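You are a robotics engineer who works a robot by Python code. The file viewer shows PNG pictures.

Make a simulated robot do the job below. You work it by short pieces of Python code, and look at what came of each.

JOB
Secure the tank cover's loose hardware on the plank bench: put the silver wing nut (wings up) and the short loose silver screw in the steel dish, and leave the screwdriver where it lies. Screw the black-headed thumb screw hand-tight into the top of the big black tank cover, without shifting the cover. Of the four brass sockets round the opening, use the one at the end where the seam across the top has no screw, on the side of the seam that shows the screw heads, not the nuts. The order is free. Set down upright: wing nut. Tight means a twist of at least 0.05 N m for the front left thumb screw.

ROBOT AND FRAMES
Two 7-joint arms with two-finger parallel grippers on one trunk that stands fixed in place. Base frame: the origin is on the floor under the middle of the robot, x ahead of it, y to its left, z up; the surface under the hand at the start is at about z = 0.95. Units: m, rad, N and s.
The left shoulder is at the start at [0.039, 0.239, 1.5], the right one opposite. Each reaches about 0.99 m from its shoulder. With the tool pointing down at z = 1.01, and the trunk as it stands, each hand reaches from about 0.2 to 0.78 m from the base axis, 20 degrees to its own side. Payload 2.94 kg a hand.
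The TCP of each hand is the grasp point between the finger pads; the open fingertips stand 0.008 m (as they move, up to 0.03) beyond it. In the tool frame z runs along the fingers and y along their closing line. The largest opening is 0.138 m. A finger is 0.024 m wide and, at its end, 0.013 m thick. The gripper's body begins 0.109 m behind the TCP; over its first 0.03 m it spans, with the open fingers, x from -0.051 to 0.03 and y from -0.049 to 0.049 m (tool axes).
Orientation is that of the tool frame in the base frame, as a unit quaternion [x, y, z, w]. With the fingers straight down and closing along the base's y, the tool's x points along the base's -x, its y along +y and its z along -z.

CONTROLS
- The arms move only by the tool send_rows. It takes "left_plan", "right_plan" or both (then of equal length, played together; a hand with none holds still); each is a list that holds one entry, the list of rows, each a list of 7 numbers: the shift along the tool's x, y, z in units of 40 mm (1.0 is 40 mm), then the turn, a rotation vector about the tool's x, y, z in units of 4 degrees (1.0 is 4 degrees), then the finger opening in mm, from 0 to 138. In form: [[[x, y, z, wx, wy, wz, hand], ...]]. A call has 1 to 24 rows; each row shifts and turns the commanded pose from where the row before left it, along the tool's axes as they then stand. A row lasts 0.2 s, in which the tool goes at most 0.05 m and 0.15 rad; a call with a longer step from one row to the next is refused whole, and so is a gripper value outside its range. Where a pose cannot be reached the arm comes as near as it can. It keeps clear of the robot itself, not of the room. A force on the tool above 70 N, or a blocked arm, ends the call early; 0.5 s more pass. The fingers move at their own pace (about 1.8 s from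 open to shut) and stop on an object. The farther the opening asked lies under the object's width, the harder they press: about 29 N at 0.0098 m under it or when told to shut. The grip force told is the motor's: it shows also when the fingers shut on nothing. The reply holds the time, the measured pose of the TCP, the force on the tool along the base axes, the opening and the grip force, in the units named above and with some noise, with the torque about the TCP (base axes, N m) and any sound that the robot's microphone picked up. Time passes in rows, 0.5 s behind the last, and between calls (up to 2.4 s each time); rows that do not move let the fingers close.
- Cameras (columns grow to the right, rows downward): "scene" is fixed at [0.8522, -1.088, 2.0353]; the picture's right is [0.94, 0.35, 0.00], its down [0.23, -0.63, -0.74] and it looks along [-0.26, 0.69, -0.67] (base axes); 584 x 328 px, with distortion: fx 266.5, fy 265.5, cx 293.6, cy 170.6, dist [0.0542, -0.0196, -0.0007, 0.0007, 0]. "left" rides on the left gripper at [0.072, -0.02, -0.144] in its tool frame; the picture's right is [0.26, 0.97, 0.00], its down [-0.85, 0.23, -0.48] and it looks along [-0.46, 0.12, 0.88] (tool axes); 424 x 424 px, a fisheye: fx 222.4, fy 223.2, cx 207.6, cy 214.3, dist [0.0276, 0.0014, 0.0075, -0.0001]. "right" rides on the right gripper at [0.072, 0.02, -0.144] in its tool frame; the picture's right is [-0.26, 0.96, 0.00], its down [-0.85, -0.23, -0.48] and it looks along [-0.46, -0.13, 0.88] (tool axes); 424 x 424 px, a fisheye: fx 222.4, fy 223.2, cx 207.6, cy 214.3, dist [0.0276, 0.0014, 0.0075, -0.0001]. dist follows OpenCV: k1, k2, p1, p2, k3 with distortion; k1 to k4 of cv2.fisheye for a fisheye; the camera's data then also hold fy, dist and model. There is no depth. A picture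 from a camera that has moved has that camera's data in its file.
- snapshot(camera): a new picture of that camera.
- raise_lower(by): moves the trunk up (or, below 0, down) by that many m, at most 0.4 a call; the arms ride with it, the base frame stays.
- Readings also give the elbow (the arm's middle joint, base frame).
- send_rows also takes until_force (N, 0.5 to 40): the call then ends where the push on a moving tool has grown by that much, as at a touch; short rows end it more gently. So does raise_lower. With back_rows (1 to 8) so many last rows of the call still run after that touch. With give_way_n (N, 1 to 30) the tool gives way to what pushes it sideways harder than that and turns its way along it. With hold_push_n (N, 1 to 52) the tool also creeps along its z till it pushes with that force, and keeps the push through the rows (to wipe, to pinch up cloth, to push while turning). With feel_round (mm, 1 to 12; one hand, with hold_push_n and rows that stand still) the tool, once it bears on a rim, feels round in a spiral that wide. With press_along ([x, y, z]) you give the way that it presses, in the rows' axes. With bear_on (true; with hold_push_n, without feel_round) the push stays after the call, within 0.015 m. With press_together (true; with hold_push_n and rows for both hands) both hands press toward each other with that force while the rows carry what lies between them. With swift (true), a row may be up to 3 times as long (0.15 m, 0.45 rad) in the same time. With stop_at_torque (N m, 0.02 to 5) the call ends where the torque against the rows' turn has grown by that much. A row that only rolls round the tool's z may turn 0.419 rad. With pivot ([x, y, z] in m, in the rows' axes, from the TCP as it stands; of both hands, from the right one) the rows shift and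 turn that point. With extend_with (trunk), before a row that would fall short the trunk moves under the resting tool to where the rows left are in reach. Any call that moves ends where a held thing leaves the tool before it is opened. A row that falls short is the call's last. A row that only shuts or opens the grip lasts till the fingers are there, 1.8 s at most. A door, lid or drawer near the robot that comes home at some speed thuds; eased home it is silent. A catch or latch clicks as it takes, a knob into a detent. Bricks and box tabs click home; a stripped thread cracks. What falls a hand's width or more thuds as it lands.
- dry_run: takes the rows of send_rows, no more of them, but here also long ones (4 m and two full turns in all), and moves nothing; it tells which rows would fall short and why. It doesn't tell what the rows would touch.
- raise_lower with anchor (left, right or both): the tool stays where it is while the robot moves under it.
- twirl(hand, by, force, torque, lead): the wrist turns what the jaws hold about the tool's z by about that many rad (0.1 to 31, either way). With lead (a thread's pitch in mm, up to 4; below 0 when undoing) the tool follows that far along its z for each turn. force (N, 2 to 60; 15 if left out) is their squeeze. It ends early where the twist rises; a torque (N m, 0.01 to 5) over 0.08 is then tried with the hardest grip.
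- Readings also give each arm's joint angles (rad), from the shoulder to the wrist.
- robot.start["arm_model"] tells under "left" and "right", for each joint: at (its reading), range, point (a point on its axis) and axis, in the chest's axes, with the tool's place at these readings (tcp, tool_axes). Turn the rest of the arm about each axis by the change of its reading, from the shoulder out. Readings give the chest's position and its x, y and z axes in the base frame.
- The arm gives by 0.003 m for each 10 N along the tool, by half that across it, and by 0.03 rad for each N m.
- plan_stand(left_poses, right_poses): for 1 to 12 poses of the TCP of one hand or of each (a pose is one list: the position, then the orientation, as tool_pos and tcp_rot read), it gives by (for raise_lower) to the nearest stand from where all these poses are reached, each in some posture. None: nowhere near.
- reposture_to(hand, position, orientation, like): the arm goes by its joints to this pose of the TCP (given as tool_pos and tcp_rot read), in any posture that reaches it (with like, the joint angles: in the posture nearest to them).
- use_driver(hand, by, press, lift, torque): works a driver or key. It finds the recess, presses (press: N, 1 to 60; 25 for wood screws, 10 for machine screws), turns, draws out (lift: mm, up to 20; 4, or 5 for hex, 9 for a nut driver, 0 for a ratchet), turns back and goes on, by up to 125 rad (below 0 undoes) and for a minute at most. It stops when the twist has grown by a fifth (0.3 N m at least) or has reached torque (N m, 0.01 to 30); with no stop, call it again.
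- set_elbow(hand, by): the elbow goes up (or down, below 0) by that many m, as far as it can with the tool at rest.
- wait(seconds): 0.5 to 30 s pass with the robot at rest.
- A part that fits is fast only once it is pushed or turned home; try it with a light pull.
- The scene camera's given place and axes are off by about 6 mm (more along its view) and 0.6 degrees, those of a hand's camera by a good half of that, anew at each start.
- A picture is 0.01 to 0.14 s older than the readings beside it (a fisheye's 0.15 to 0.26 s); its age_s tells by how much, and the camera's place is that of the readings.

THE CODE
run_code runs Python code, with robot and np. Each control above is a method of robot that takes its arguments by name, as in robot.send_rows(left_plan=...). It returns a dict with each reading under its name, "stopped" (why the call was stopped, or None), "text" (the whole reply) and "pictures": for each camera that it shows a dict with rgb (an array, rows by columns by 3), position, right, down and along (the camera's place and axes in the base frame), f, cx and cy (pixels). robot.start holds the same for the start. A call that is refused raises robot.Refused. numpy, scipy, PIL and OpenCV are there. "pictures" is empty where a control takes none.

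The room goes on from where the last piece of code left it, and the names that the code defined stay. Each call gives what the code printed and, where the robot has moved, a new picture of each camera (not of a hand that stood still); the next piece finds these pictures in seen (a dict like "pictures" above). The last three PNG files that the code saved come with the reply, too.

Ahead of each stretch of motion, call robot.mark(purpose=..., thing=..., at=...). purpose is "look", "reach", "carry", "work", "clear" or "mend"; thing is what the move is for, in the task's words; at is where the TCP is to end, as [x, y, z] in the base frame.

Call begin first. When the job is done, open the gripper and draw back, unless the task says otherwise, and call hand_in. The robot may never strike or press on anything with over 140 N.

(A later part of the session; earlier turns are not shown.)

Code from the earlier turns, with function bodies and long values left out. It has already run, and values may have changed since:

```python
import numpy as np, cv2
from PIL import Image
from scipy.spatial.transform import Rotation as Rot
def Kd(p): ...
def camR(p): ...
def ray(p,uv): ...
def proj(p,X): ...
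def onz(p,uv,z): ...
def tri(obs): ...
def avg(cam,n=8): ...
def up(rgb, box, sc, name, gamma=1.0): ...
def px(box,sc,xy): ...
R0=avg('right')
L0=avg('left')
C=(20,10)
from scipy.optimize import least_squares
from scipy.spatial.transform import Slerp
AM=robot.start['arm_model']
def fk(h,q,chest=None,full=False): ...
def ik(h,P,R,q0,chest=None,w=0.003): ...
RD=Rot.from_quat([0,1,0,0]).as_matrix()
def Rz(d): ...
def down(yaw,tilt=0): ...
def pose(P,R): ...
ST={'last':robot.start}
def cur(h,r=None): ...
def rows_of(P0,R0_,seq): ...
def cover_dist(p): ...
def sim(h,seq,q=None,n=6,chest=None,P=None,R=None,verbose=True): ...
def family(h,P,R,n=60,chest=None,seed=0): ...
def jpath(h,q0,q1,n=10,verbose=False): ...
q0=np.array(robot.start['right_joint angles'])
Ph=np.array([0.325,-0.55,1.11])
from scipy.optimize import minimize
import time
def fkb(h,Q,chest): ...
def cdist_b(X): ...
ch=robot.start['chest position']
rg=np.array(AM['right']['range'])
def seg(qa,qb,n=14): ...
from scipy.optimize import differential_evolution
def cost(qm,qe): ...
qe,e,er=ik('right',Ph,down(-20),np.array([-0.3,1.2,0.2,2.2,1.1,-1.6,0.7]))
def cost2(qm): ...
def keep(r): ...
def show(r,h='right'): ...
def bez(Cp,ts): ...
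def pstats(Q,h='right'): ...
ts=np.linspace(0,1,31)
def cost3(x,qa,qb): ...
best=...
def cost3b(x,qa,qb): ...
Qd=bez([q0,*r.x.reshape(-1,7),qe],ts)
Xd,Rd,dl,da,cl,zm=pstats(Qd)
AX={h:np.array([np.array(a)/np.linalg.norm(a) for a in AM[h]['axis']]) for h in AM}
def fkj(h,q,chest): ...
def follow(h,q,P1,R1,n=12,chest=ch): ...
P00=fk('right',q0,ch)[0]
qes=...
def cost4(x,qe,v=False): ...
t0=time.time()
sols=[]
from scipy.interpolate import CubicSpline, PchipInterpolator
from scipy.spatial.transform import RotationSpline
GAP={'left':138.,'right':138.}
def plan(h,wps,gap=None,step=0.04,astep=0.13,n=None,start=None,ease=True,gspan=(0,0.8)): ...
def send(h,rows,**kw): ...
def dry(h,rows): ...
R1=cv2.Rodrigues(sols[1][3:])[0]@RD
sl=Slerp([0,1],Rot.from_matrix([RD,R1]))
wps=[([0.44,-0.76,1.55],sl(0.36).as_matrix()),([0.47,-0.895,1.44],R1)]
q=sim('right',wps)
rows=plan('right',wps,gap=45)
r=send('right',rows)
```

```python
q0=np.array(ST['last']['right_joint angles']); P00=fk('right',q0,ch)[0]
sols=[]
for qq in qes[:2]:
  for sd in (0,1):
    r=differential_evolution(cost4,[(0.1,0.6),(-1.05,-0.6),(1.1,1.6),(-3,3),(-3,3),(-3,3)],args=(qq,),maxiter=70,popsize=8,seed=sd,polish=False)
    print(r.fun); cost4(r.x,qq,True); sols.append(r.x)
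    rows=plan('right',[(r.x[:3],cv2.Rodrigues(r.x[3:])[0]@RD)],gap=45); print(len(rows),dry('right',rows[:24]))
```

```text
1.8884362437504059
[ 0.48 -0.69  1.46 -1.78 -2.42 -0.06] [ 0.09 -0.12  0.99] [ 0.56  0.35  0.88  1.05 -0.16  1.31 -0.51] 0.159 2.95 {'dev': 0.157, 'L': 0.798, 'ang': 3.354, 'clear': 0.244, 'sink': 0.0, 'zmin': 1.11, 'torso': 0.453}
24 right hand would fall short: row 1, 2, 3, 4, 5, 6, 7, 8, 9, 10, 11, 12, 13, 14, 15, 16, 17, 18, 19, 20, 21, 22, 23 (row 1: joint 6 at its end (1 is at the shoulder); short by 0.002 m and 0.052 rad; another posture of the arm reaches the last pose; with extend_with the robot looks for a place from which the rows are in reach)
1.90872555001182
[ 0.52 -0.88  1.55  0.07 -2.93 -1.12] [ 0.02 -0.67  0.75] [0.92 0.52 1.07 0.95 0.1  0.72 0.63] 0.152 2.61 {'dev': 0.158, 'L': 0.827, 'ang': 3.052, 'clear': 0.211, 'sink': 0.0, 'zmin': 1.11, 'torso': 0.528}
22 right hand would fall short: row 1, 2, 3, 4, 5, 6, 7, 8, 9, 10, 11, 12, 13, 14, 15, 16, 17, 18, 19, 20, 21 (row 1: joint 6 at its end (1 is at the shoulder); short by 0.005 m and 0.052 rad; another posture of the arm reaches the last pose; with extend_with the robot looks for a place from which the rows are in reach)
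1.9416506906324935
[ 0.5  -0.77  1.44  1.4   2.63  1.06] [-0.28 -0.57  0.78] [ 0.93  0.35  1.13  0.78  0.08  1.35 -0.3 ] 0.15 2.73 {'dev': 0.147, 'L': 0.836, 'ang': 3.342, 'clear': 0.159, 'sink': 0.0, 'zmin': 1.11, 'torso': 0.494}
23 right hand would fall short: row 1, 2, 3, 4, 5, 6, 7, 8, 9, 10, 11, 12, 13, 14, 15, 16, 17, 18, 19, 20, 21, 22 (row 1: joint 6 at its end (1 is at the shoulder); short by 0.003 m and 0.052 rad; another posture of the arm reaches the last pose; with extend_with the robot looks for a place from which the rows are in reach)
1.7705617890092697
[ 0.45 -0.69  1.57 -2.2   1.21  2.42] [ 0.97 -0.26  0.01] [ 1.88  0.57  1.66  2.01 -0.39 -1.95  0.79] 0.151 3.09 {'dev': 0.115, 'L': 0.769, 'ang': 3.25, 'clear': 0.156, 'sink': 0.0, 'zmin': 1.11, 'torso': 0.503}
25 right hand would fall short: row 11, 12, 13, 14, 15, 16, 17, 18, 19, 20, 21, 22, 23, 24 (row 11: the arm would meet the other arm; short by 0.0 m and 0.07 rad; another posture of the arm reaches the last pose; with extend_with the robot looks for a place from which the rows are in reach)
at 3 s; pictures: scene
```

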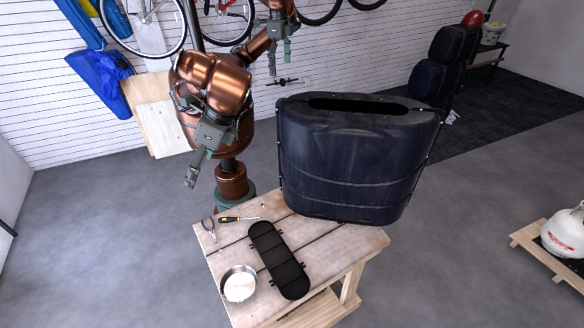

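```python
def followpath(h,q,Ps,Rs,chest=ch):
    md=9;rgl=np.array(AM[h]['range']);chest=np.array(chest);me=0;qs=[]
    for Pt,Rt in zip(Ps,Rs):
        for _ in range(2):
            P,R,pts,J=fkj(h,q,chest); e=np.r_[Pt-P,0.3*cv2.Rodrigues(Rt@R.T)[0].ravel()]
            q=np.clip(q+J.T@np.linalg.solve(J@J.T+1e-4*np.eye(6),e),rgl[:,0],rgl[:,1])
        md=min(md,cdist_b(pts[2:]).min()); me=max(me,np.linalg.norm(e)); qs.append(q)
    return np.array(qs),md,me
def cost5(qm,v=False):
    s1=seg(q0,qm); X,R=fkb('right',q0+(qm-q0)*np.linspace(0,1,13)[1:,None],ch)
    qs,md,me=followpath('right',q0.copy(),X[:,7],R); s=seg(qs[-1],qes[0])
    if v: print(np.round(qm,2),np.round(qs[-1],2),round(md,3),round(me,4),np.round(X[-1,7],2),np.round(R[-1][:,2],2),'\n  ',{k:round(float(v),3) for k,v in s1.items()},'\n  ',{k:round(float(v),3) for k,v in s.items()})
    return s1['L']+s['L']+0.2*(s1['ang']+s['ang'])+0.3*np.linalg.norm(qs[-1]-qm)+20*(max(0,0.15-md)+max(0,0.14-s1['clear'])+max(0,0.16-s['clear'])+max(0,s['dev']-0.13)+max(0,s['sink']-0.02)+max(0,1.15-s1['zmin']))+2*max(0,0.8-qm[3])+2*max(0,s1['ang']-3.25)
sols=[];t0=time.time()
for sd in (0,1,2):
    r=differential_evolution(cost5,[(a+.15,b-.15) for a,b in rg],maxiter=60,popsize=7,seed=sd,polish=False)
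    print(r.fun,time.time()-t0); cost5(r.x,True); sols.append(r.x)
    X,R=fkb('right',q0+(r.x-q0)*np.linspace(0,1,13)[1:,None],ch)
    rows=plan('right',list(zip(X[:,7],R)),gap=45,astep=0.145,step=0.048); print(len(rows),dry('right',rows[:24]))
```

```text
2.4889163124356446 14.44510293006897
[ 0.54  0.29  0.97  1.73 -0.45 -0.55  2.37] [ 0.51  0.3   0.94  1.72 -0.47 -0.56  2.44] 0.154 0.0187 [ 0.46 -0.85  1.42] [ 0.46 -0.88  0.14] 
   {'dev': 0.223, 'L': 0.621, 'ang': 3.245, 'clear': 0.165, 'sink': 0.0, 'zmin': 1.18, 'torso': 0.432} 
   {'dev': 0.126, 'L': 0.572, 'ang': 3.115, 'clear': 0.255, 'sink': 0.0, 'zmin': 1.11, 'torso': 0.433}
24 every row is in reach
2.461046971617924 30.169734239578247
[ 0.63  0.27  1.05  1.61 -0.78 -0.18  2.3 ] [ 0.63  0.27  1.05  1.61 -0.79 -0.18  2.31] 0.15 0.0177 [ 0.46 -0.85  1.48] [ 0.38 -0.84  0.4 ] 
   {'dev': 0.194, 'L': 0.555, 'ang': 3.233, 'clear': 0.158, 'sink': 0.0, 'zmin': 1.197, 'torso': 0.441} 
   {'dev': 0.129, 'L': 0.658, 'ang': 2.993, 'clear': 0.218, 'sink': 0.0, 'zmin': 1.11, 'torso': 0.44}
24 every row is in reach
2.4685582764418355 45.78751540184021
[ 0.69  0.3   1.07  1.56 -0.69 -0.23  2.24] [ 0.68  0.3   1.07  1.56 -0.71 -0.23  2.26] 0.151 0.0165 [ 0.47 -0.87  1.48] [ 0.38 -0.86  0.34] 
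   {'dev': 0.193, 'L': 0.554, 'ang': 3.183, 'clear': 0.158, 'sink': 0.0, 'zmin': 1.215, 'torso': 0.455} 
   {'dev': 0.127, 'L': 0.664, 'ang': 3.024, 'clear': 0.21, 'sink': 0.0, 'zmin': 1.11, 'torso': 0.455}
24 every row is in reach
at 3 s; pictures: scene
```

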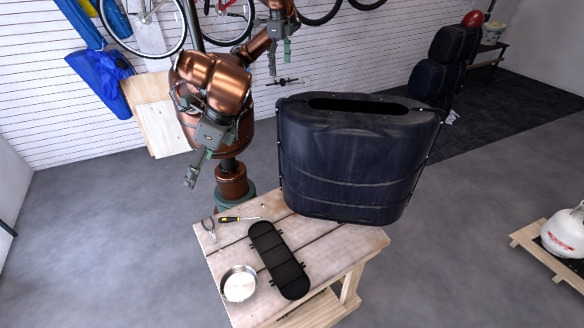

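```python
qm=sols[2]; Qs=q0+(qm-q0)*np.linspace(0,1,13)[1:,None]; X,R=fkb('right',Qs,ch)
def swivel(h,q,amt,chest=ch):
    chest=np.array(chest);P0,R0_,_,J=fkj(h,q,chest); n0=np.linalg.svd(J)[2][-1]; n0*=np.sign(n0[2])*np.sign(amt); q=q.copy()
    for i in range(int(abs(amt)/0.05)):
        P,R,pts,J=fkj(h,q,chest); n=np.linalg.svd(J)[2][-1]; n*=np.sign(n@n0); n0=n
        e=np.r_[P0-P,0.3*cv2.Rodrigues(R0_@R.T)[0].ravel()]; q=q+0.05*n+np.linalg.pinv(J)@e
    return q
for i in range(12):
    print(i,np.round(Qs[i],2),np.round(X[i,7],2),np.round(X[i,3],2),[round(float(cdist_b(fkj('right',swivel('right',Qs[i],a),np.array(ch))[2][3])),2) for a in (-1,-.5,0.01,.5,1,1.5)])
```

```text
0 [1.98 0.8  1.82 0.62 0.38 1.82 1.73] [ 0.41 -0.74  1.56] [ 0.33 -0.4   1.67] [0.21, 0.23, 0.26, 0.29, 0.32, 0.33]
1 [1.86 0.76 1.75 0.71 0.28 1.63 1.78] [ 0.37 -0.8   1.55] [ 0.35 -0.4   1.64] [0.19, 0.2, 0.23, 0.26, 0.29, 0.32]
2 [1.75 0.71 1.68 0.79 0.18 1.45 1.82] [ 0.34 -0.84  1.57] [ 0.37 -0.39  1.6 ] [0.19, 0.18, 0.2, 0.23, 0.27, 0.3]
3 [1.63 0.66 1.61 0.88 0.09 1.26 1.87] [ 0.33 -0.87  1.59] [ 0.38 -0.39  1.56] [0.19, 0.17, 0.17, 0.2, 0.24, 0.27]
4 [ 1.51  0.62  1.54  0.96 -0.01  1.07  1.91] [ 0.33 -0.89  1.62] [ 0.39 -0.39  1.51] [0.2, 0.17, 0.16, 0.18, 0.21, 0.24]
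5 [ 1.39  0.57  1.48  1.05 -0.11  0.89  1.96] [ 0.35 -0.89  1.64] [ 0.39 -0.39  1.47] [0.2, 0.17, 0.16, 0.16, 0.18, 0.21]
6 [ 1.28  0.53  1.41  1.13 -0.21  0.7   2.01] [ 0.38 -0.9   1.65] [ 0.38 -0.38  1.42] [0.21, 0.18, 0.16, 0.15, 0.15, 0.18]
7 [ 1.16  0.48  1.34  1.22 -0.3   0.51  2.05] [ 0.41 -0.89  1.64] [ 0.38 -0.38  1.38] [0.21, 0.18, 0.16, 0.15, 0.14, 0.15]
8 [ 1.04  0.44  1.27  1.3  -0.4   0.33  2.1 ] [ 0.44 -0.89  1.62] [ 0.36 -0.38  1.33] [0.2, 0.18, 0.17, 0.15, 0.13, 0.13]
9 [ 0.92  0.39  1.21  1.39 -0.5   0.14  2.14] [ 0.46 -0.88  1.58] [ 0.34 -0.37  1.29] [0.19, 0.18, 0.18, 0.16, 0.14, 0.12]
10 [ 0.81  0.35  1.14  1.47 -0.6  -0.04  2.19] [ 0.48 -0.88  1.53] [ 0.31 -0.36  1.25] [0.17, 0.18, 0.19, 0.19, 0.18, 0.14]
11 [ 0.69  0.3   1.07  1.56 -0.69 -0.23  2.24] [ 0.47 -0.87  1.48] [ 0.28 -0.36  1.21] [0.32, 0.25, 0.21, 0.18, 0.15, 0.12]
at 3 s; pictures: none, as the robot has not moved
```

```python
def go(h,wps,gap=None,kw={},**pk):
    rows=plan(h,wps,gap,**pk)
    if len(rows)<=24: d=dry(h,rows)
    else: d=dry(h,plan(h,wps,gap,**{**pk,'n':24}))
    if 'every row' not in d: print('NOT SENT',d); return None
    print(len(rows),'rows'); return send(h,rows,**kw)
r=go('right',list(zip(X[:,7],R)),gap=45,astep=0.145,step=0.048)
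qn=np.array(r['right_joint angles'])
for qq in qes: print({k:round(float(v),3) for k,v in seg(qn,qq).items()})
```

```text
24 rows
stopped: None | t 8.4 | pos [0.4703, -0.8646, 1.48] rot [0.573, -0.019, 0.351, 0.741] F [-0.2, -0.7, 0.2] M [0.03, 0.0, -0.03] gap 0.0443 gf 0.0
   q [0.698, 0.295, 1.073, 1.569, -0.689, -0.234, 2.215] elbow [0.2855, -0.3551, 1.2161] chest [0.0005, 0.0006, 1.4682] []
{'dev': 0.129, 'L': 0.667, 'ang': 3.022, 'clear': 0.203, 'sink': 0.0, 'zmin': 1.11, 'torso': 0.455}
{'dev': 0.114, 'L': 0.6, 'ang': 3.05, 'clear': 0.203, 'sink': 0.0, 'zmin': 1.11, 'torso': 0.455}
{'dev': 0.161, 'L': 0.802, 'ang': 3.046, 'clear': 0.203, 'sink': 0.0, 'zmin': 1.11, 'torso': 0.455}
at 8 s; pictures: scene, right
```

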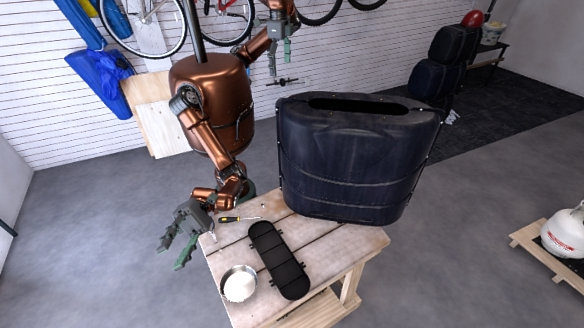

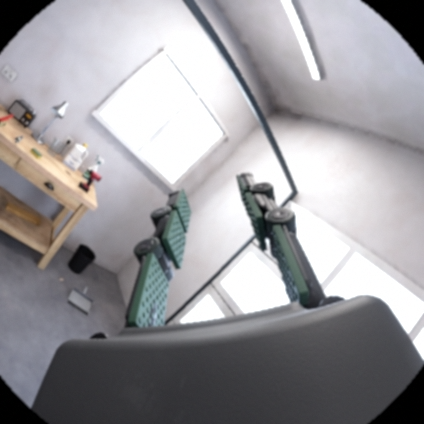

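```python
try:
    r=keep(robot.reposture_to(hand='right',position=pose(Ph,down(-20))[:3],orientation=pose(Ph,down(-20))[3:],like=[float(v) for v in qes[0]])); show(r)
    R1p=avg('right',6); up(R1p['rgb'],(80,20,424,320),4,'a.png')
except robot.Refused as e: print('refused',e)
```

```text
stopped: None | t 12.3 | pos [0.326, -0.5503, 1.1105] rot [0.174, 0.985, 0.001, -0.003] F [0.3, -0.1, 0.4] M [0.0, -0.02, 0.02] gap 0.0443 gf 0.0
   q [-0.321, 1.201, 0.215, 2.185, 1.234, -1.677, 0.757] elbow [-0.029, -0.5974, 1.3416] chest [0.0019, -0.0013, 1.4684] []
at 12 s; pictures: scene, right, a.png
```

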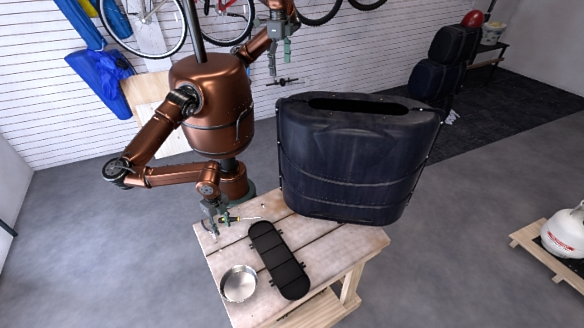

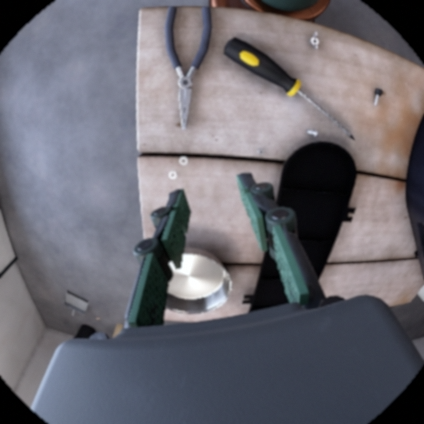

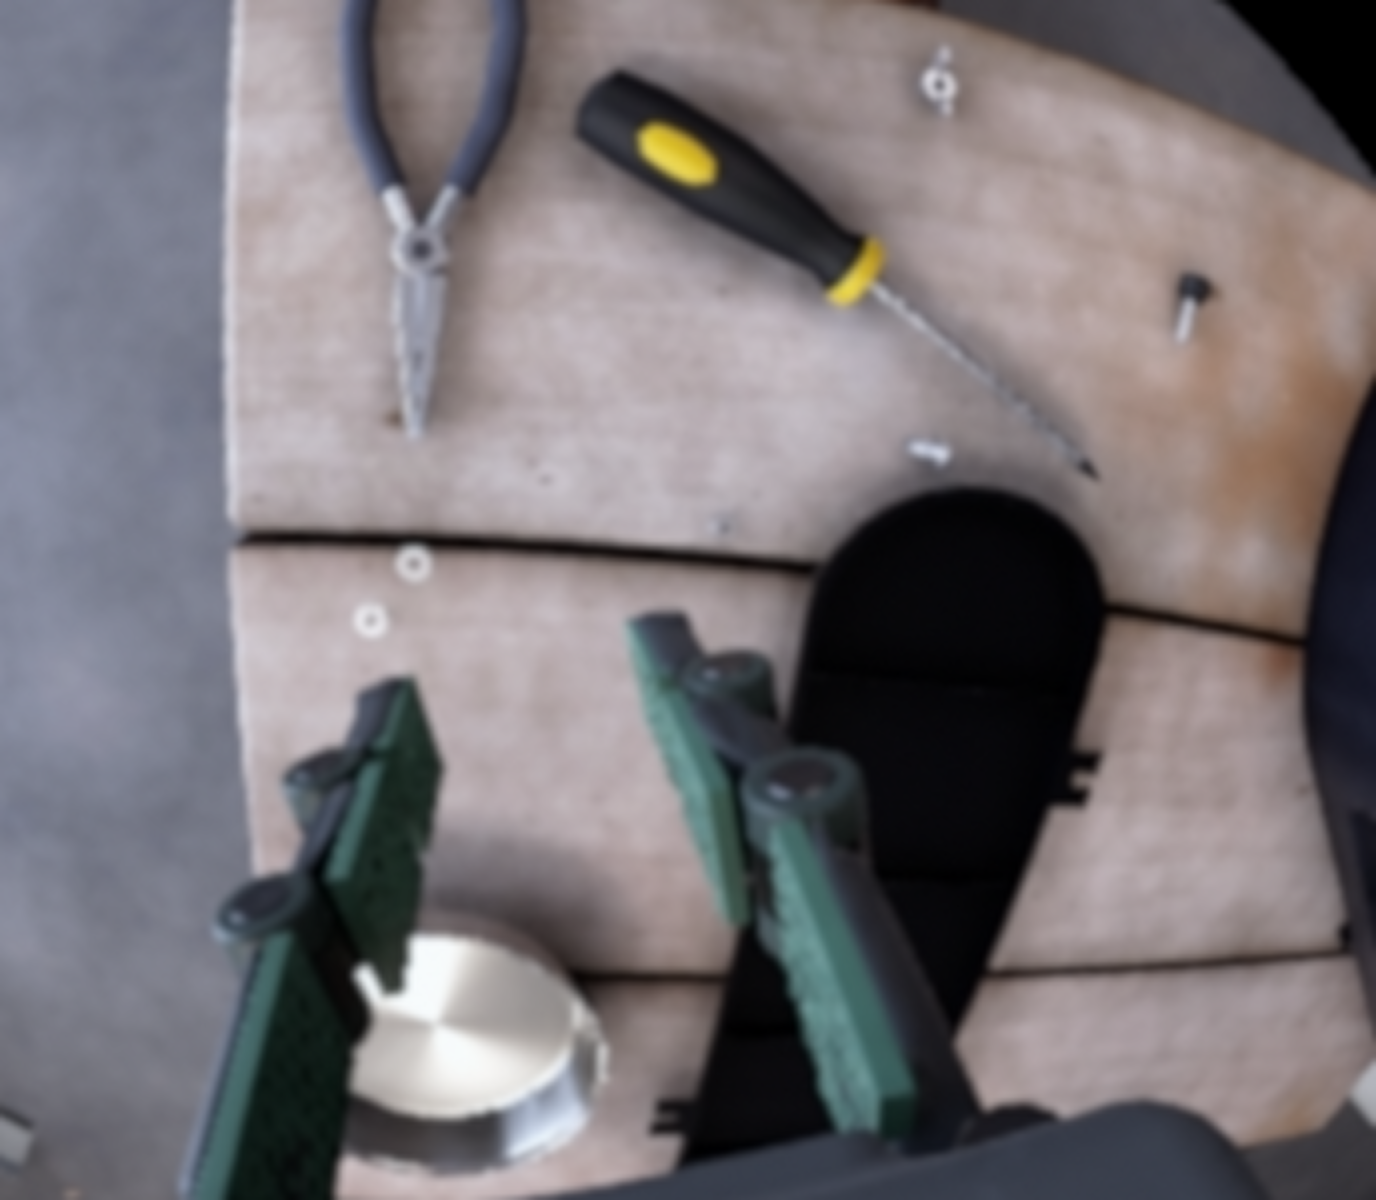

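```python
def ortho(p,c,half,z,res,gamma=1.0):
    # top view: image up = +x, image left = +y
    n=int(round(2*half/res)); a=(np.arange(n)-(n-1)/2)*res
    Xg=np.stack([np.repeat((c[0]-a)[:,None],n,1),np.repeat((c[1]-a)[None],n,0),np.full((n,n),z)],-1)
    uv=proj(p,Xg.reshape(-1,3)).reshape(n,n,2).astype(np.float32)
    im=cv2.remap(np.asarray(p['rgb'],np.float32),uv[...,0],uv[...,1],cv2.INTER_CUBIC)
    return np.clip(255*(np.clip(im,0,255)/255)**gamma,0,255).astype(np.uint8)
def o2w(c,half,res,xy):
    n=int(round(2*half/res)); return np.array([c[0]-(xy[1]-(n-1)/2)*res,c[1]-(xy[0]-(n-1)/2)*res])
bx=(80,20)
obs={'wing':((938,84),(535,235),(625,272),(515,224)),'washer1':((413,564),(355,650),(178,468),(268,240)),'thumbhead':((1193,288),(775,195),(797,457),(560,351))}
for k,(a,b,c,d) in obs.items():
    print(k,tri([(R1p,px(bx,4,a)),(R0,px((160,25),7,c)),(L0,px(C,4,d))]),tri([(R1p,px(bx,4,a)),(R0,px((160,25),7,c))]))
print('screw',tri([(R1p,px(bx,4,(930,451))),(R0,px((160,25),7,(543,510)))]))
for a in [(938,84),(930,451),(1193,288),(1182,340),(722,524),(440,1025)]: print(a,onz(R1p,px(bx,4,a),0.95))
ims=[ortho(R1p,c,0.04,0.952,0.0002) for c in [(0.263,-0.337),(0.372,-0.403),(0.375,-0.275)]]
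ims2=[ortho(R1p,c,0.04,0.952,0.0002) for c in [(0.356,-0.487),(0.31,-0.59)]]+[ortho(R1p,(0.474,-0.70),0.1,0.952,0.0005)]
Image.fromarray(np.vstack([np.hstack(ims),np.hstack(ims2)])).save('a.png')
Image.fromarray(ortho(R1p,(0.33,-0.45),0.25,0.952,0.0005)).save('b.png')
```

```text
wing (array([ 0.2639, -0.335 ,  0.9557]), [0.0005, 0.0022, 0.0022]) (array([ 0.2627, -0.3344,  0.9545]), [0.0011, 0.0011])
washer1 (array([ 0.3064, -0.5766,  0.9542]), [0.0027, 0.0028, 0.0026]) (array([ 0.3047, -0.5745,  0.9705]), [0.0011, 0.0011])
thumbhead (array([ 0.3717, -0.2692,  0.9535]), [0.0007, 0.0004, 0.0004]) (array([ 0.3719, -0.2692,  0.9535]), [0.0005, 0.0005])
screw (array([ 0.3723, -0.4047,  0.9559]), [0.0002, 0.0002])
(938, 84) [ 0.2637 -0.3323  0.95  ]
(930, 451) [ 0.3745 -0.4028  0.95  ]
(1193, 288) [ 0.3736 -0.2668  0.95  ]
(1182, 340) [ 0.3894 -0.2812  0.95  ]
(722, 524) [ 0.3566 -0.4832  0.95  ]
(440, 1025) [ 0.4835 -0.7039  0.95  ]
at 12 s; pictures: a.png, b.png
```

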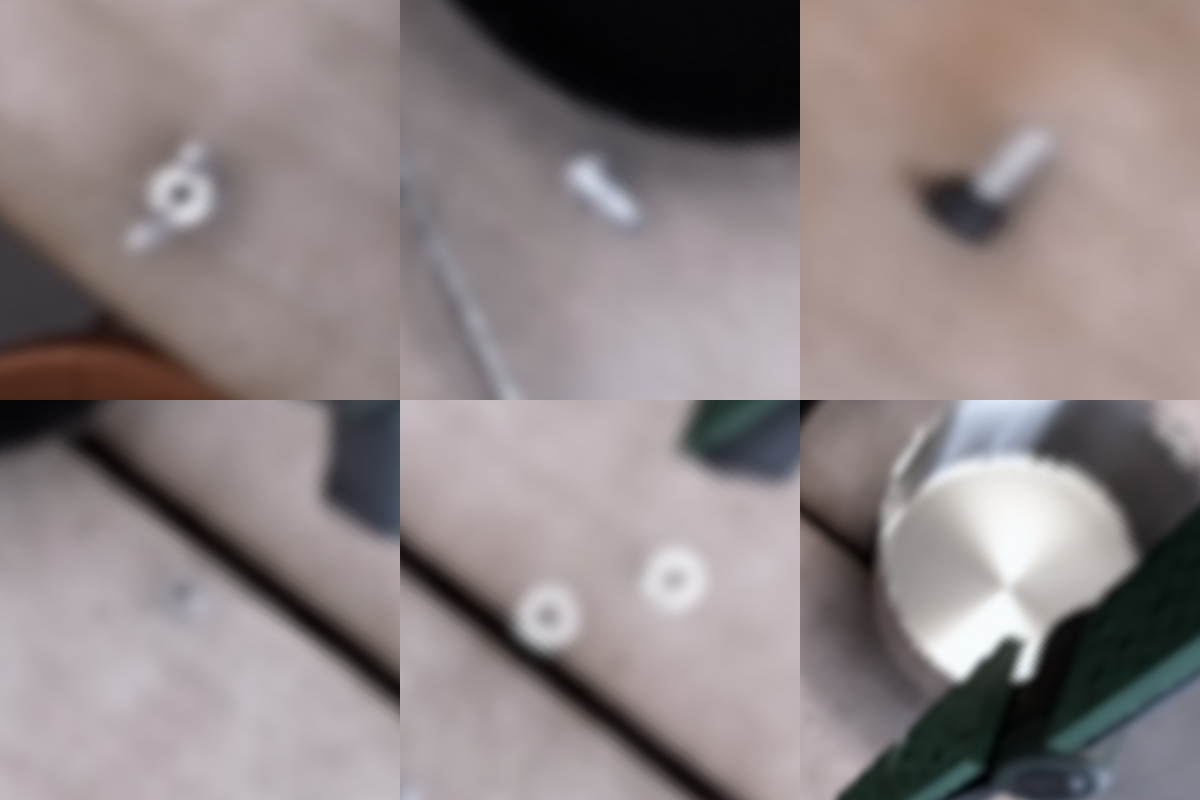

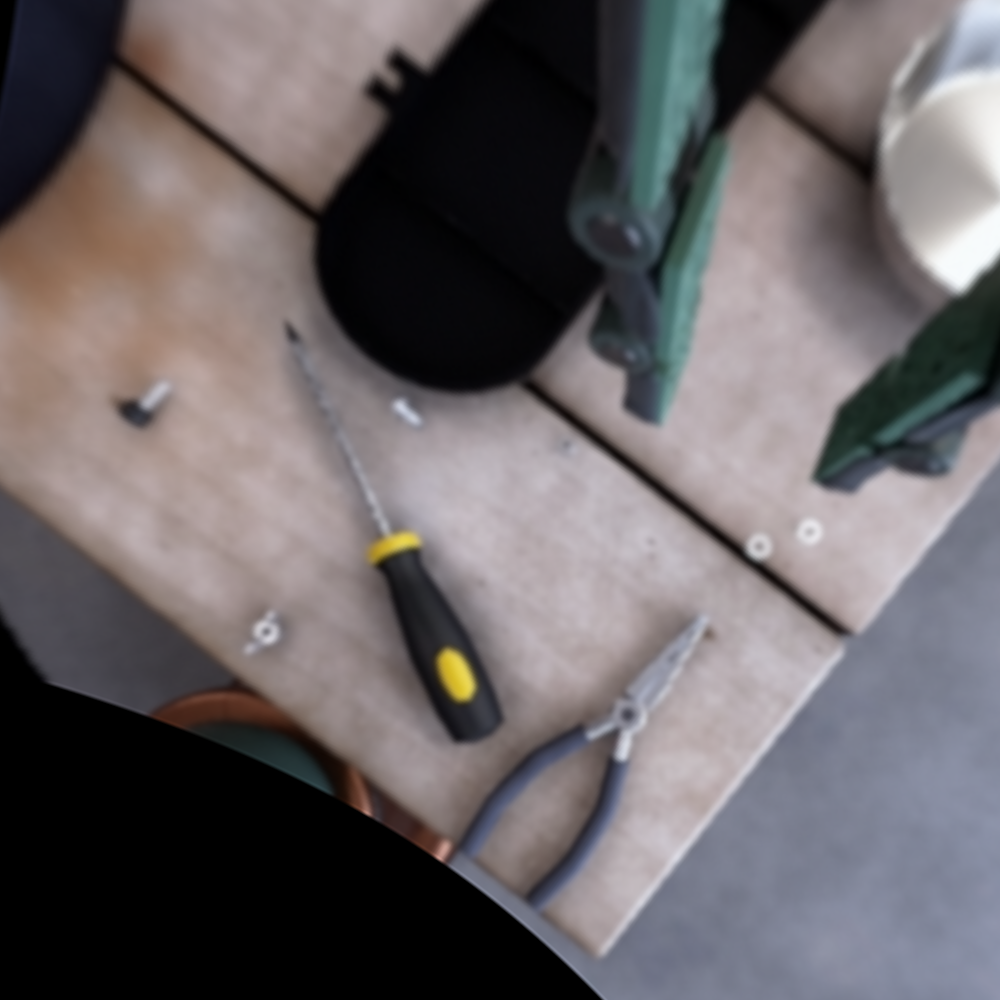

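```python
def tool_cam(p,P,R):
    q=dict(p); q['position']=R.T@(p['position']-P)
    for k in ('right','down','along'): q[k]=R.T@p[k]
    return q
def snap(cam,n=6):
    rs=[robot.snapshot(camera=cam) for _ in range(n)]
    ps=[r['pictures'][cam] for r in rs]
    p=dict(ps[-1]); p['rgb']=np.mean([np.asarray(q['rgb'],float) for q in ps],0)
    for k in ('position','right','down','along'): p[k]=np.mean([q[k] for q in ps],0)
    p['rs']=[{k:v for k,v in r.items() if k!='pictures'} for r in rs]; p['allpos']=np.array([q['position'] for q in ps])
    return p
t=snap('right',4); print(t['rs'][0]); print(t['allpos'])
P,R=cur('right'); TC=tool_cam(R1p,P,R); print({k:TC[k] for k in ('position','right','down','along')})
def onplane(p,uv,ax,val):
    o,v=ray(p,uv); return o+v*(val-o[ax])/v[ax]
for a,x,y in [((412,680),.012,-.02215),((442,770),-.012,-.02215),((628,620),.012,.02215),((686,614),.012,.035),((362,692),.012,-.035)]:
    print(a,onplane(TC,px(bx,4,a),0,x),onplane(TC,px(bx,4,a),1,y))
up(R1p['rgb'],(150,160,290,270),9,'a.png',0.8)
sim('right',[([0.366,-0.398,1.03],down(-43))])
```

```text
{'stopped': None, 'text': 'taken', 'taken': ''}
[[ 0.2635 -0.5075  1.2543]
 [ 0.2635 -0.5075  1.2543]
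 [ 0.2635 -0.5075  1.2543]
 [ 0.2635 -0.5075  1.2543]]
{'position': array([ 0.0743,  0.0189, -0.1433]), 'right': array([-0.2619,  0.965 , -0.0014]), 'down': array([-0.8482, -0.2309, -0.4767]), 'along': array([-0.4603, -0.1237,  0.879 ])}
(412, 680) [ 0.012  -0.0195  0.0294] [ 0.0076 -0.0222  0.0415]
(442, 770) [-0.012  -0.0206  0.0334] [-0.0155 -0.0222  0.0406]
(628, 620) [0.012  0.0273 0.0324] [ 0.0502  0.0221 -0.0755]
(686, 614) [0.012  0.0389 0.0277] [ 0.0241  0.035  -0.0056]
(362, 692) [ 0.012  -0.0308  0.0302] [ 0.0068 -0.035   0.0448]
[ 0.366 -0.398  1.03 ] q [-0.03  0.92 -0.26  2.25  0.9  -1.78  1.43] elbow [ 0.043 -0.543  1.235] clear 0.182 err 0.0000 0.000
at 12 s; pictures: a.png
```

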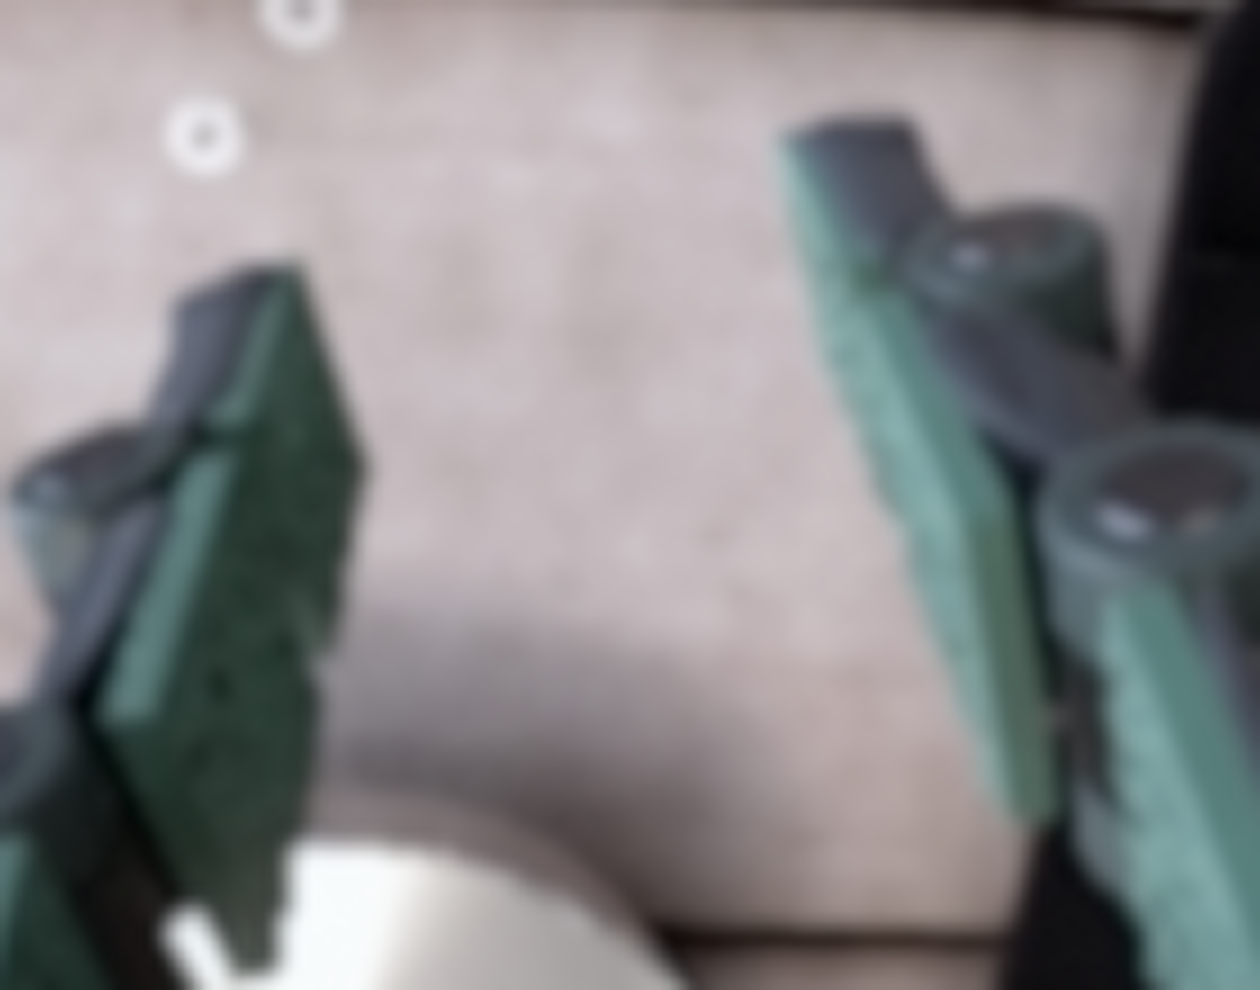

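```python
robot.mark(purpose='reach',thing='short loose silver screw',at=[0.369,-0.400,0.981])
r=go('right',[([0.366,-0.400,1.02],down(-43))],gap=26)
R2p=snap('right'); R2p['r']=r
up(R2p['rgb'],(130,100,310,260),7,'a.png',0.8)
Image.fromarray(ortho(R2p,(0.373,-0.404),0.05,0.953,0.0001,0.7)).save('b.png')
Image.fromarray(ortho(R2p,(0.375,-0.275),0.04,0.955,0.0001)).save('c.png')
```

```text
6 rows
stopped: None | t 14.1 | pos [0.3674, -0.3985, 1.0217] rot [0.367, 0.93, 0.0, 0.004] F [-0.3, -0.4, -0.5] M [-0.01, -0.02, -0.04] gap 0.0256 gf 0.1
   q [-0.03, 0.939, -0.279, 2.243, 0.883, -1.74, 1.433] elbow [0.0403, -0.548, 1.2384] chest [0.0016, -0.0013, 1.4685] []
at 14 s; pictures: scene, right, a.png, b.png, c.png
```

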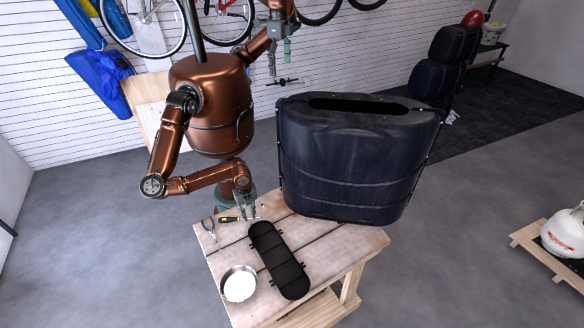

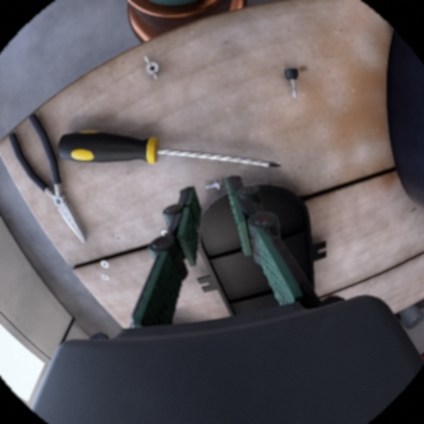

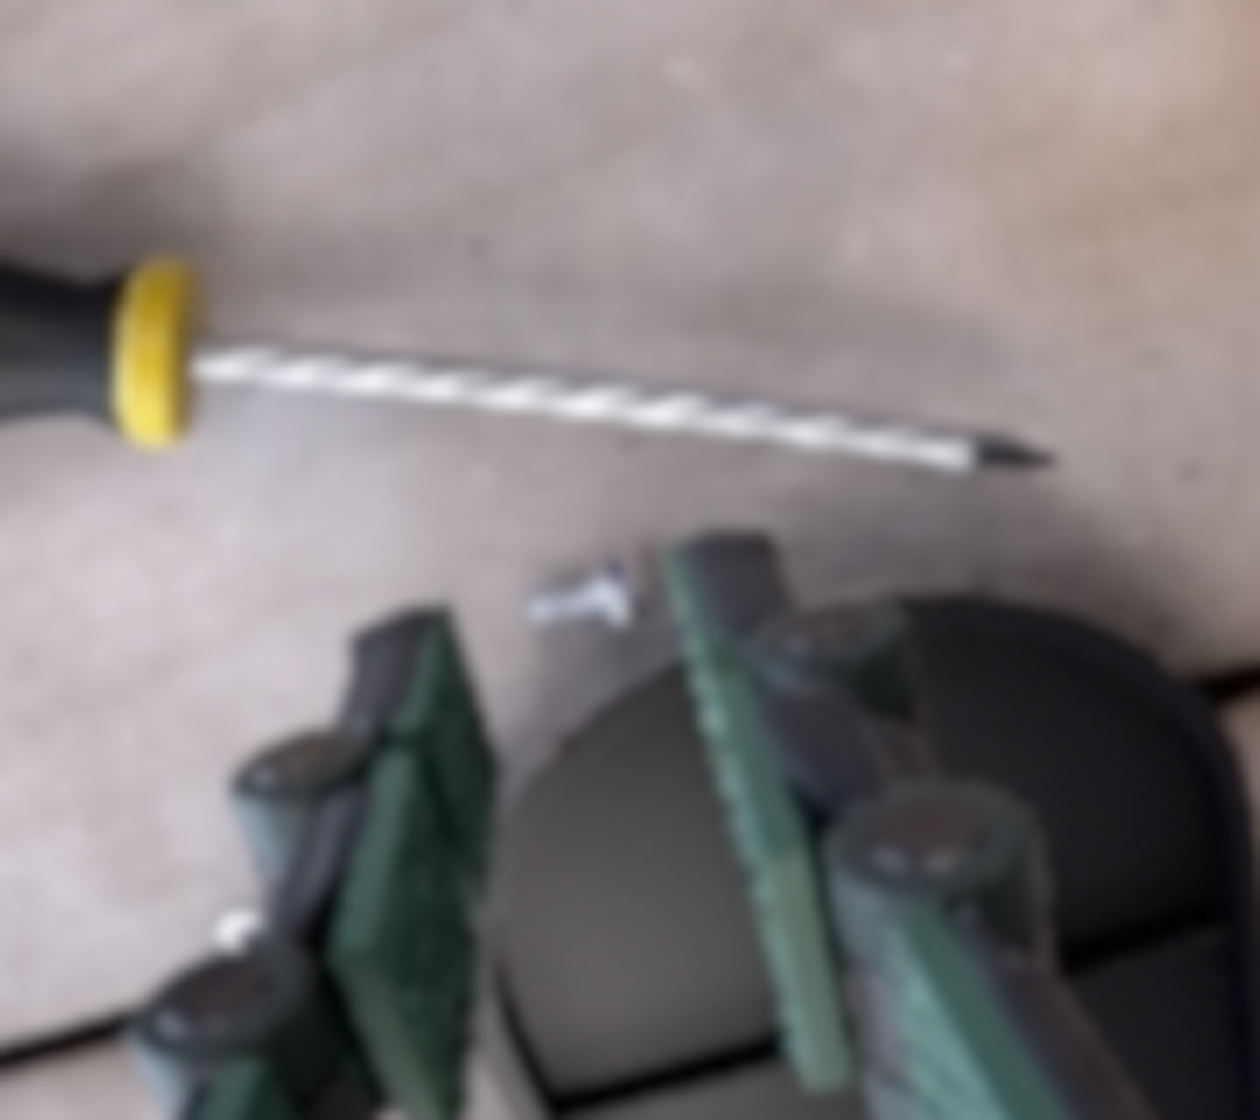

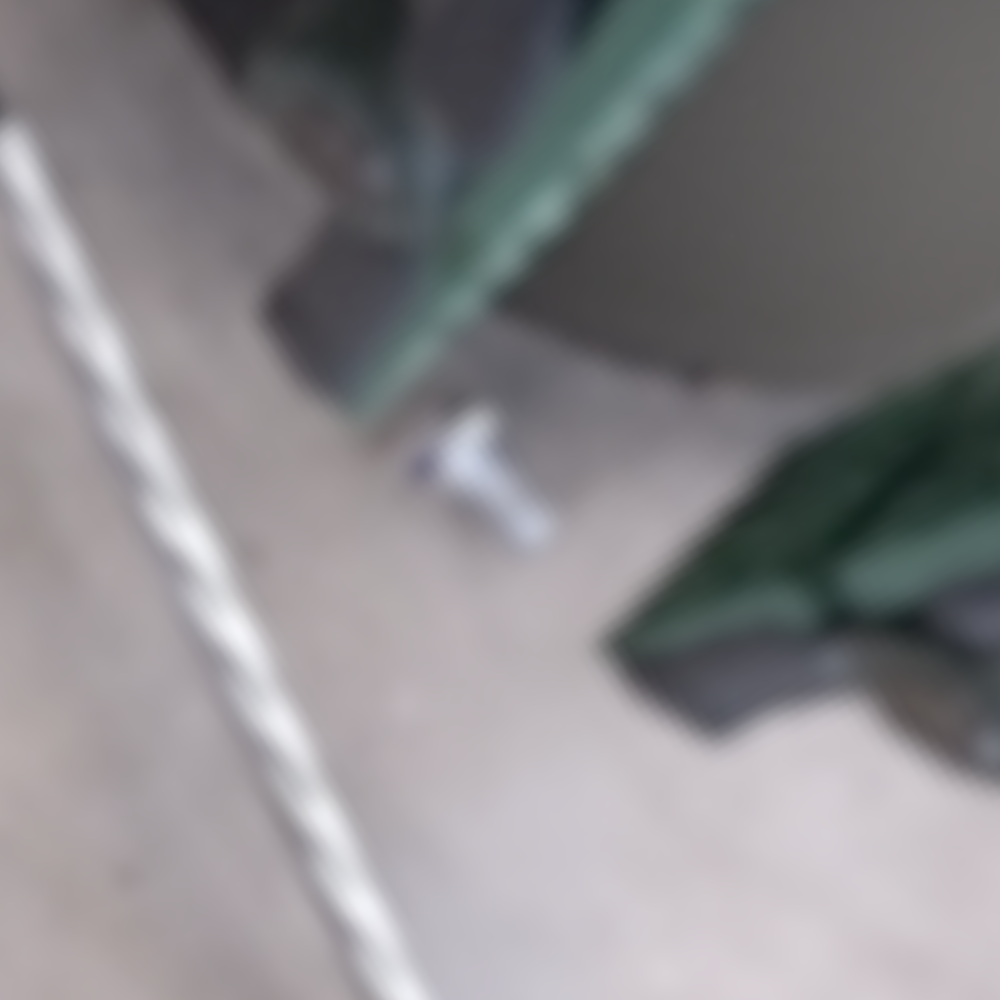

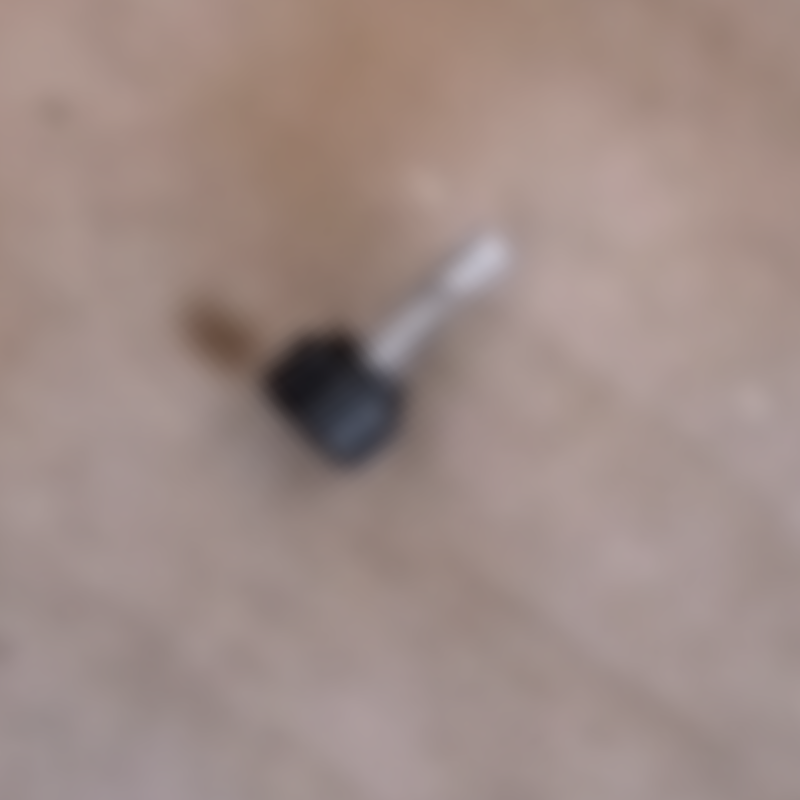

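```python
P,R=cur('right')
for p in (r['pictures']['right'],R2p,seen['right']):
    t=tool_cam(p,P,R); print({k:t[k] for k in ('position','right','down','along')})
t=tool_cam(robot.start['pictures']['right'],*cur('right',robot.start)); print({k:t[k] for k in ('position','right','down','along')})
t=tool_cam(robot.start['pictures']['left'],*cur('left',robot.start)); print({k:t[k] for k in ('position','right','down','along')})
a=ortho(R1p,(0.35,-0.42),0.22,0.95,0.0005); b=ortho(R2p,(0.35,-0.42),0.22,0.95,0.0005)
Image.fromarray(np.hstack([a,b])).save('a.png')
```

```text
Traceback (most recent call last):
  File "code26", line 3, in <module>
    for p in (r['pictures']['right'],R2p,seen['right']):
              ~~~~~~~~~~~~~^^^^^^^^^
KeyError: 'right'
at 14 s; pictures: none, as the robot has not moved
```

```python
for p in (R2p,):
    t=tool_cam(p,P,R); print({k:t[k] for k in ('position','right','down','along')})
t=tool_cam(robot.start['pictures']['right'],*cur('right',robot.start)); print({k:t[k] for k in ('position','right','down','along')})
t=tool_cam(robot.start['pictures']['left'],*cur('left',robot.start)); print({k:t[k] for k in ('position','right','down','along')})
a=ortho(R1p,(0.35,-0.42),0.22,0.95,0.0005); b=ortho(R2p,(0.35,-0.42),0.22,0.95,0.0005)
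Image.fromarray(np.hstack([a,b])).save('a.png')
```

```text
{'position': array([ 0.0724,  0.0181, -0.1438]), 'right': array([-0.2608,  0.9654,  0.001 ]), 'down': array([-0.8487, -0.2288, -0.4769]), 'along': array([-0.46  , -0.1252,  0.879 ])}
{'position': array([ 0.0726,  0.0195, -0.1448]), 'right': array([-0.2636,  0.9647,  0.0008]), 'down': array([-0.8486, -0.2315, -0.4758]), 'along': array([-0.4588, -0.1261,  0.8796])}
{'position': array([ 0.0725, -0.0181, -0.145 ]), 'right': array([ 0.2608,  0.9654, -0.0009]), 'down': array([-0.849 ,  0.2289, -0.476 ]), 'along': array([-0.4593,  0.1249,  0.8794])}
at 14 s; pictures: a.png
```

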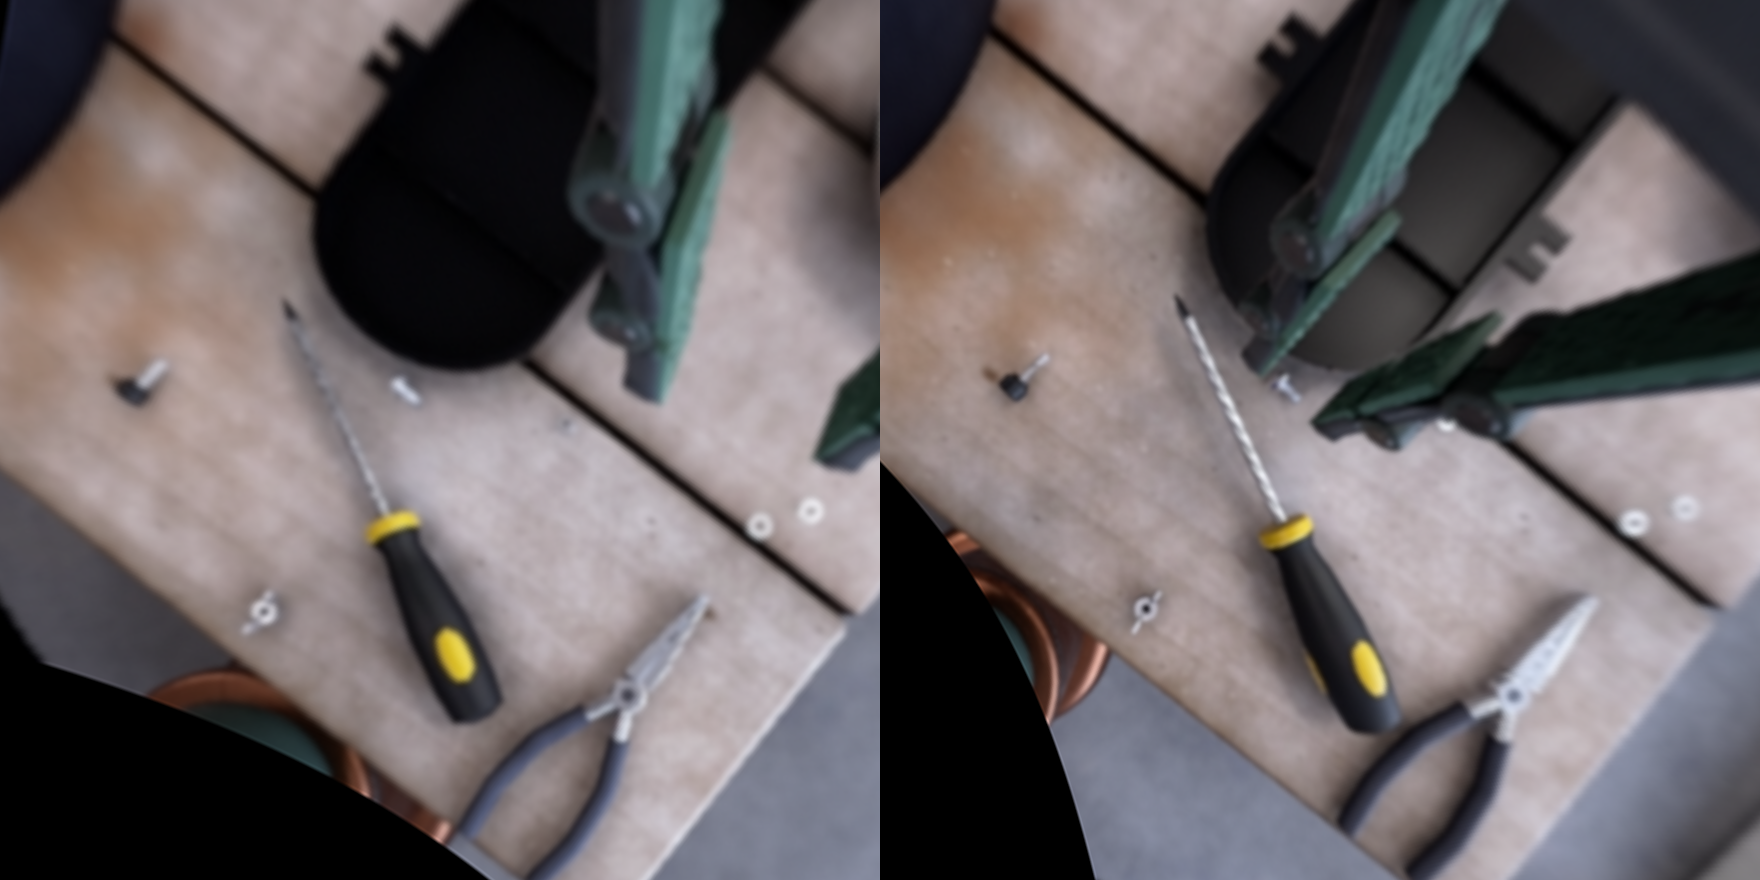

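```python
def mount(h):
    s=1 if h=='right' else -1
    al=np.array([-0.4597,-0.125*s,0.8792]);al/=np.linalg.norm(al)
    ri=np.array([al[1],-al[0],0]);ri/=np.linalg.norm(ri)
    return np.array([0.0722,0.0196*s,-0.144]),np.stack([ri,np.cross(al,ri),al],1)
def tool_of(p,h='right'):
    t,M=mount(h); Rc=Rot.from_matrix(camR(p)).as_matrix(); R=Rc@M.T; return p['position']-R@t,R
CAL={'right':np.zeros(6),'left':np.zeros(6)}
def mkcam(p,P,R,h,cal):
    t,M=mount(h); M2=R@cv2.Rodrigues(np.array(cal[3:],float))[0]@M; q=dict(p)
    q['position']=P+R@(t+cal[:3]); q['right'],q['down'],q['along']=M2.T; return q
def fix(p,h='right',cal=None): return mkcam(p,*tool_of(p,h),h,CAL[h] if cal is None else cal)
def intool(p,h='right',cal=None): return mkcam(p,np.zeros(3),np.eye(3),h,CAL[h] if cal is None else cal)
def o2px(p,c,half,z,res,xy): return proj(p,np.r_[o2w(c,half,res,xy),z])[0]
F={'w1':((760,525),(1634,522),0.001),'w2':((810,511),(1686,508),0.001),'wing':((263,611),(1146,608),None),'tip':((285,299),(1177,294),None),'piv':((629,694),(1513,695),None),'s1':((651,521),(1526,519),0),'s2':((481,561),(1361,559),0),'th':((133,391),(1014,385),0.006),'ss':((405,390),(1288,388),0.003)}
OBS={k:[(R1p,o2px(R1p,(0.35,-0.42),0.22,0.95,0.0005,a)),(R2p,o2px(R2p,(0.35,-0.42),0.22,0.95,0.0005,(b[0]-880,b[1])))] for k,(a,b,_) in F.items()}
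HT={k:v[2] for k,v in F.items()}
for k,c in (('wing',(625,272)),('th',(797,457)),('ss',(543,510))): OBS[k].append((R0,np.array(px((160,25),7,c))))
FING=[(px((150,160),9,(299,262)),1,-0.02215,0.001),(px((150,160),9,(368,466)),-1,-0.02215,0.001),(px((150,160),9,(779,132)),1,0.02215,0.001),
      (px((130,100),7,(448,604)),1,-0.0128,0),(px((130,100),7,(498,768)),-1,-0.0128,0),(px((130,100),7,(660,550)),1,0.0128,0)]
def BA(zt_prior=(0.95,0.01),touch=None):
    ks=list(OBS); X0=np.concatenate([tri(OBS[k])[0] for k in ks])
    def f(x):
        cal=x[:6];zt,tip,hw,gp=x[6:10];e=[cal[:3]/0.003,cal[3:]/0.006,[(zt-zt_prior[0])/zt_prior[1],(tip-0.030)/0.001,(hw-0.012)/0.001,gp/0.001]]
        if touch is not None: e.append([(zt+tip-touch)/0.0004])
        for i,k in enumerate(ks):
            X=x[10+3*i:13+3*i]
            for p,uv in OBS[k]: e.append((proj(fix(p,'right',cal),X)[0]-uv)/0.5)
            if HT.get(k) is not None: e.append([(X[2]-zt-HT[k])/0.001])
        tc=intool(R1p,'right',cal)
        for uv,sx,y,dz in FING: e.append((proj(tc,np.array([sx*hw,y+np.sign(y)*gp,tip-dz]))[0]-uv)/0.6)
        return np.concatenate(e)
    s=least_squares(f,np.r_[np.zeros(6),0.95,0.03,0.012,0,X0],x_scale=0.001,diff_step=None)
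    sd=np.sqrt(np.diag(np.linalg.inv(s.jac.T@s.jac)))
    print('cal',s.x[:10],'\nsd ',sd[:10],'rms',np.sqrt(np.mean(s.fun**2)))
    PT={k:s.x[10+3*i:13+3*i] for i,k in enumerate(ks)}; print(PT); CAL['right']=s.x[:6]; return PT
PT=BA(); print(tool_of(R2p))
```

```text
cal [ 0.0009 -0.0044  0.0007 -0.0021 -0.0032 -0.0016  0.9463  0.0299  0.0113  0.0005] 
sd  [0.0012 0.0004 0.0024 0.0017 0.0019 0.0023 0.0021 0.001  0.0003 0.0003] rms 0.6227767416601093
{'w1': array([ 0.3063, -0.5839,  0.9467]), 'w2': array([ 0.3134, -0.6093,  0.9471]), 'wing': array([ 0.263 , -0.336 ,  0.9502]), 'tip': array([ 0.4153, -0.3507,  0.9588]), 'piv': array([ 0.2212, -0.5181,  0.951 ]), 's1': array([ 0.3079, -0.5292,  0.9461]), 's2': array([ 0.2876, -0.4442,  0.9472]), 'th': array([ 0.3732, -0.2708,  0.9519]), 'ss': array([ 0.3731, -0.4066,  0.9498])}
(array([ 0.3662, -0.3995,  1.0215]), array([[-0.7316,  0.6817,  0.0068],
       [ 0.6817,  0.7316, -0.0039],
       [-0.0076,  0.0018, -1.    ]]))
at 14 s; pictures: none, as the robot has not moved
```

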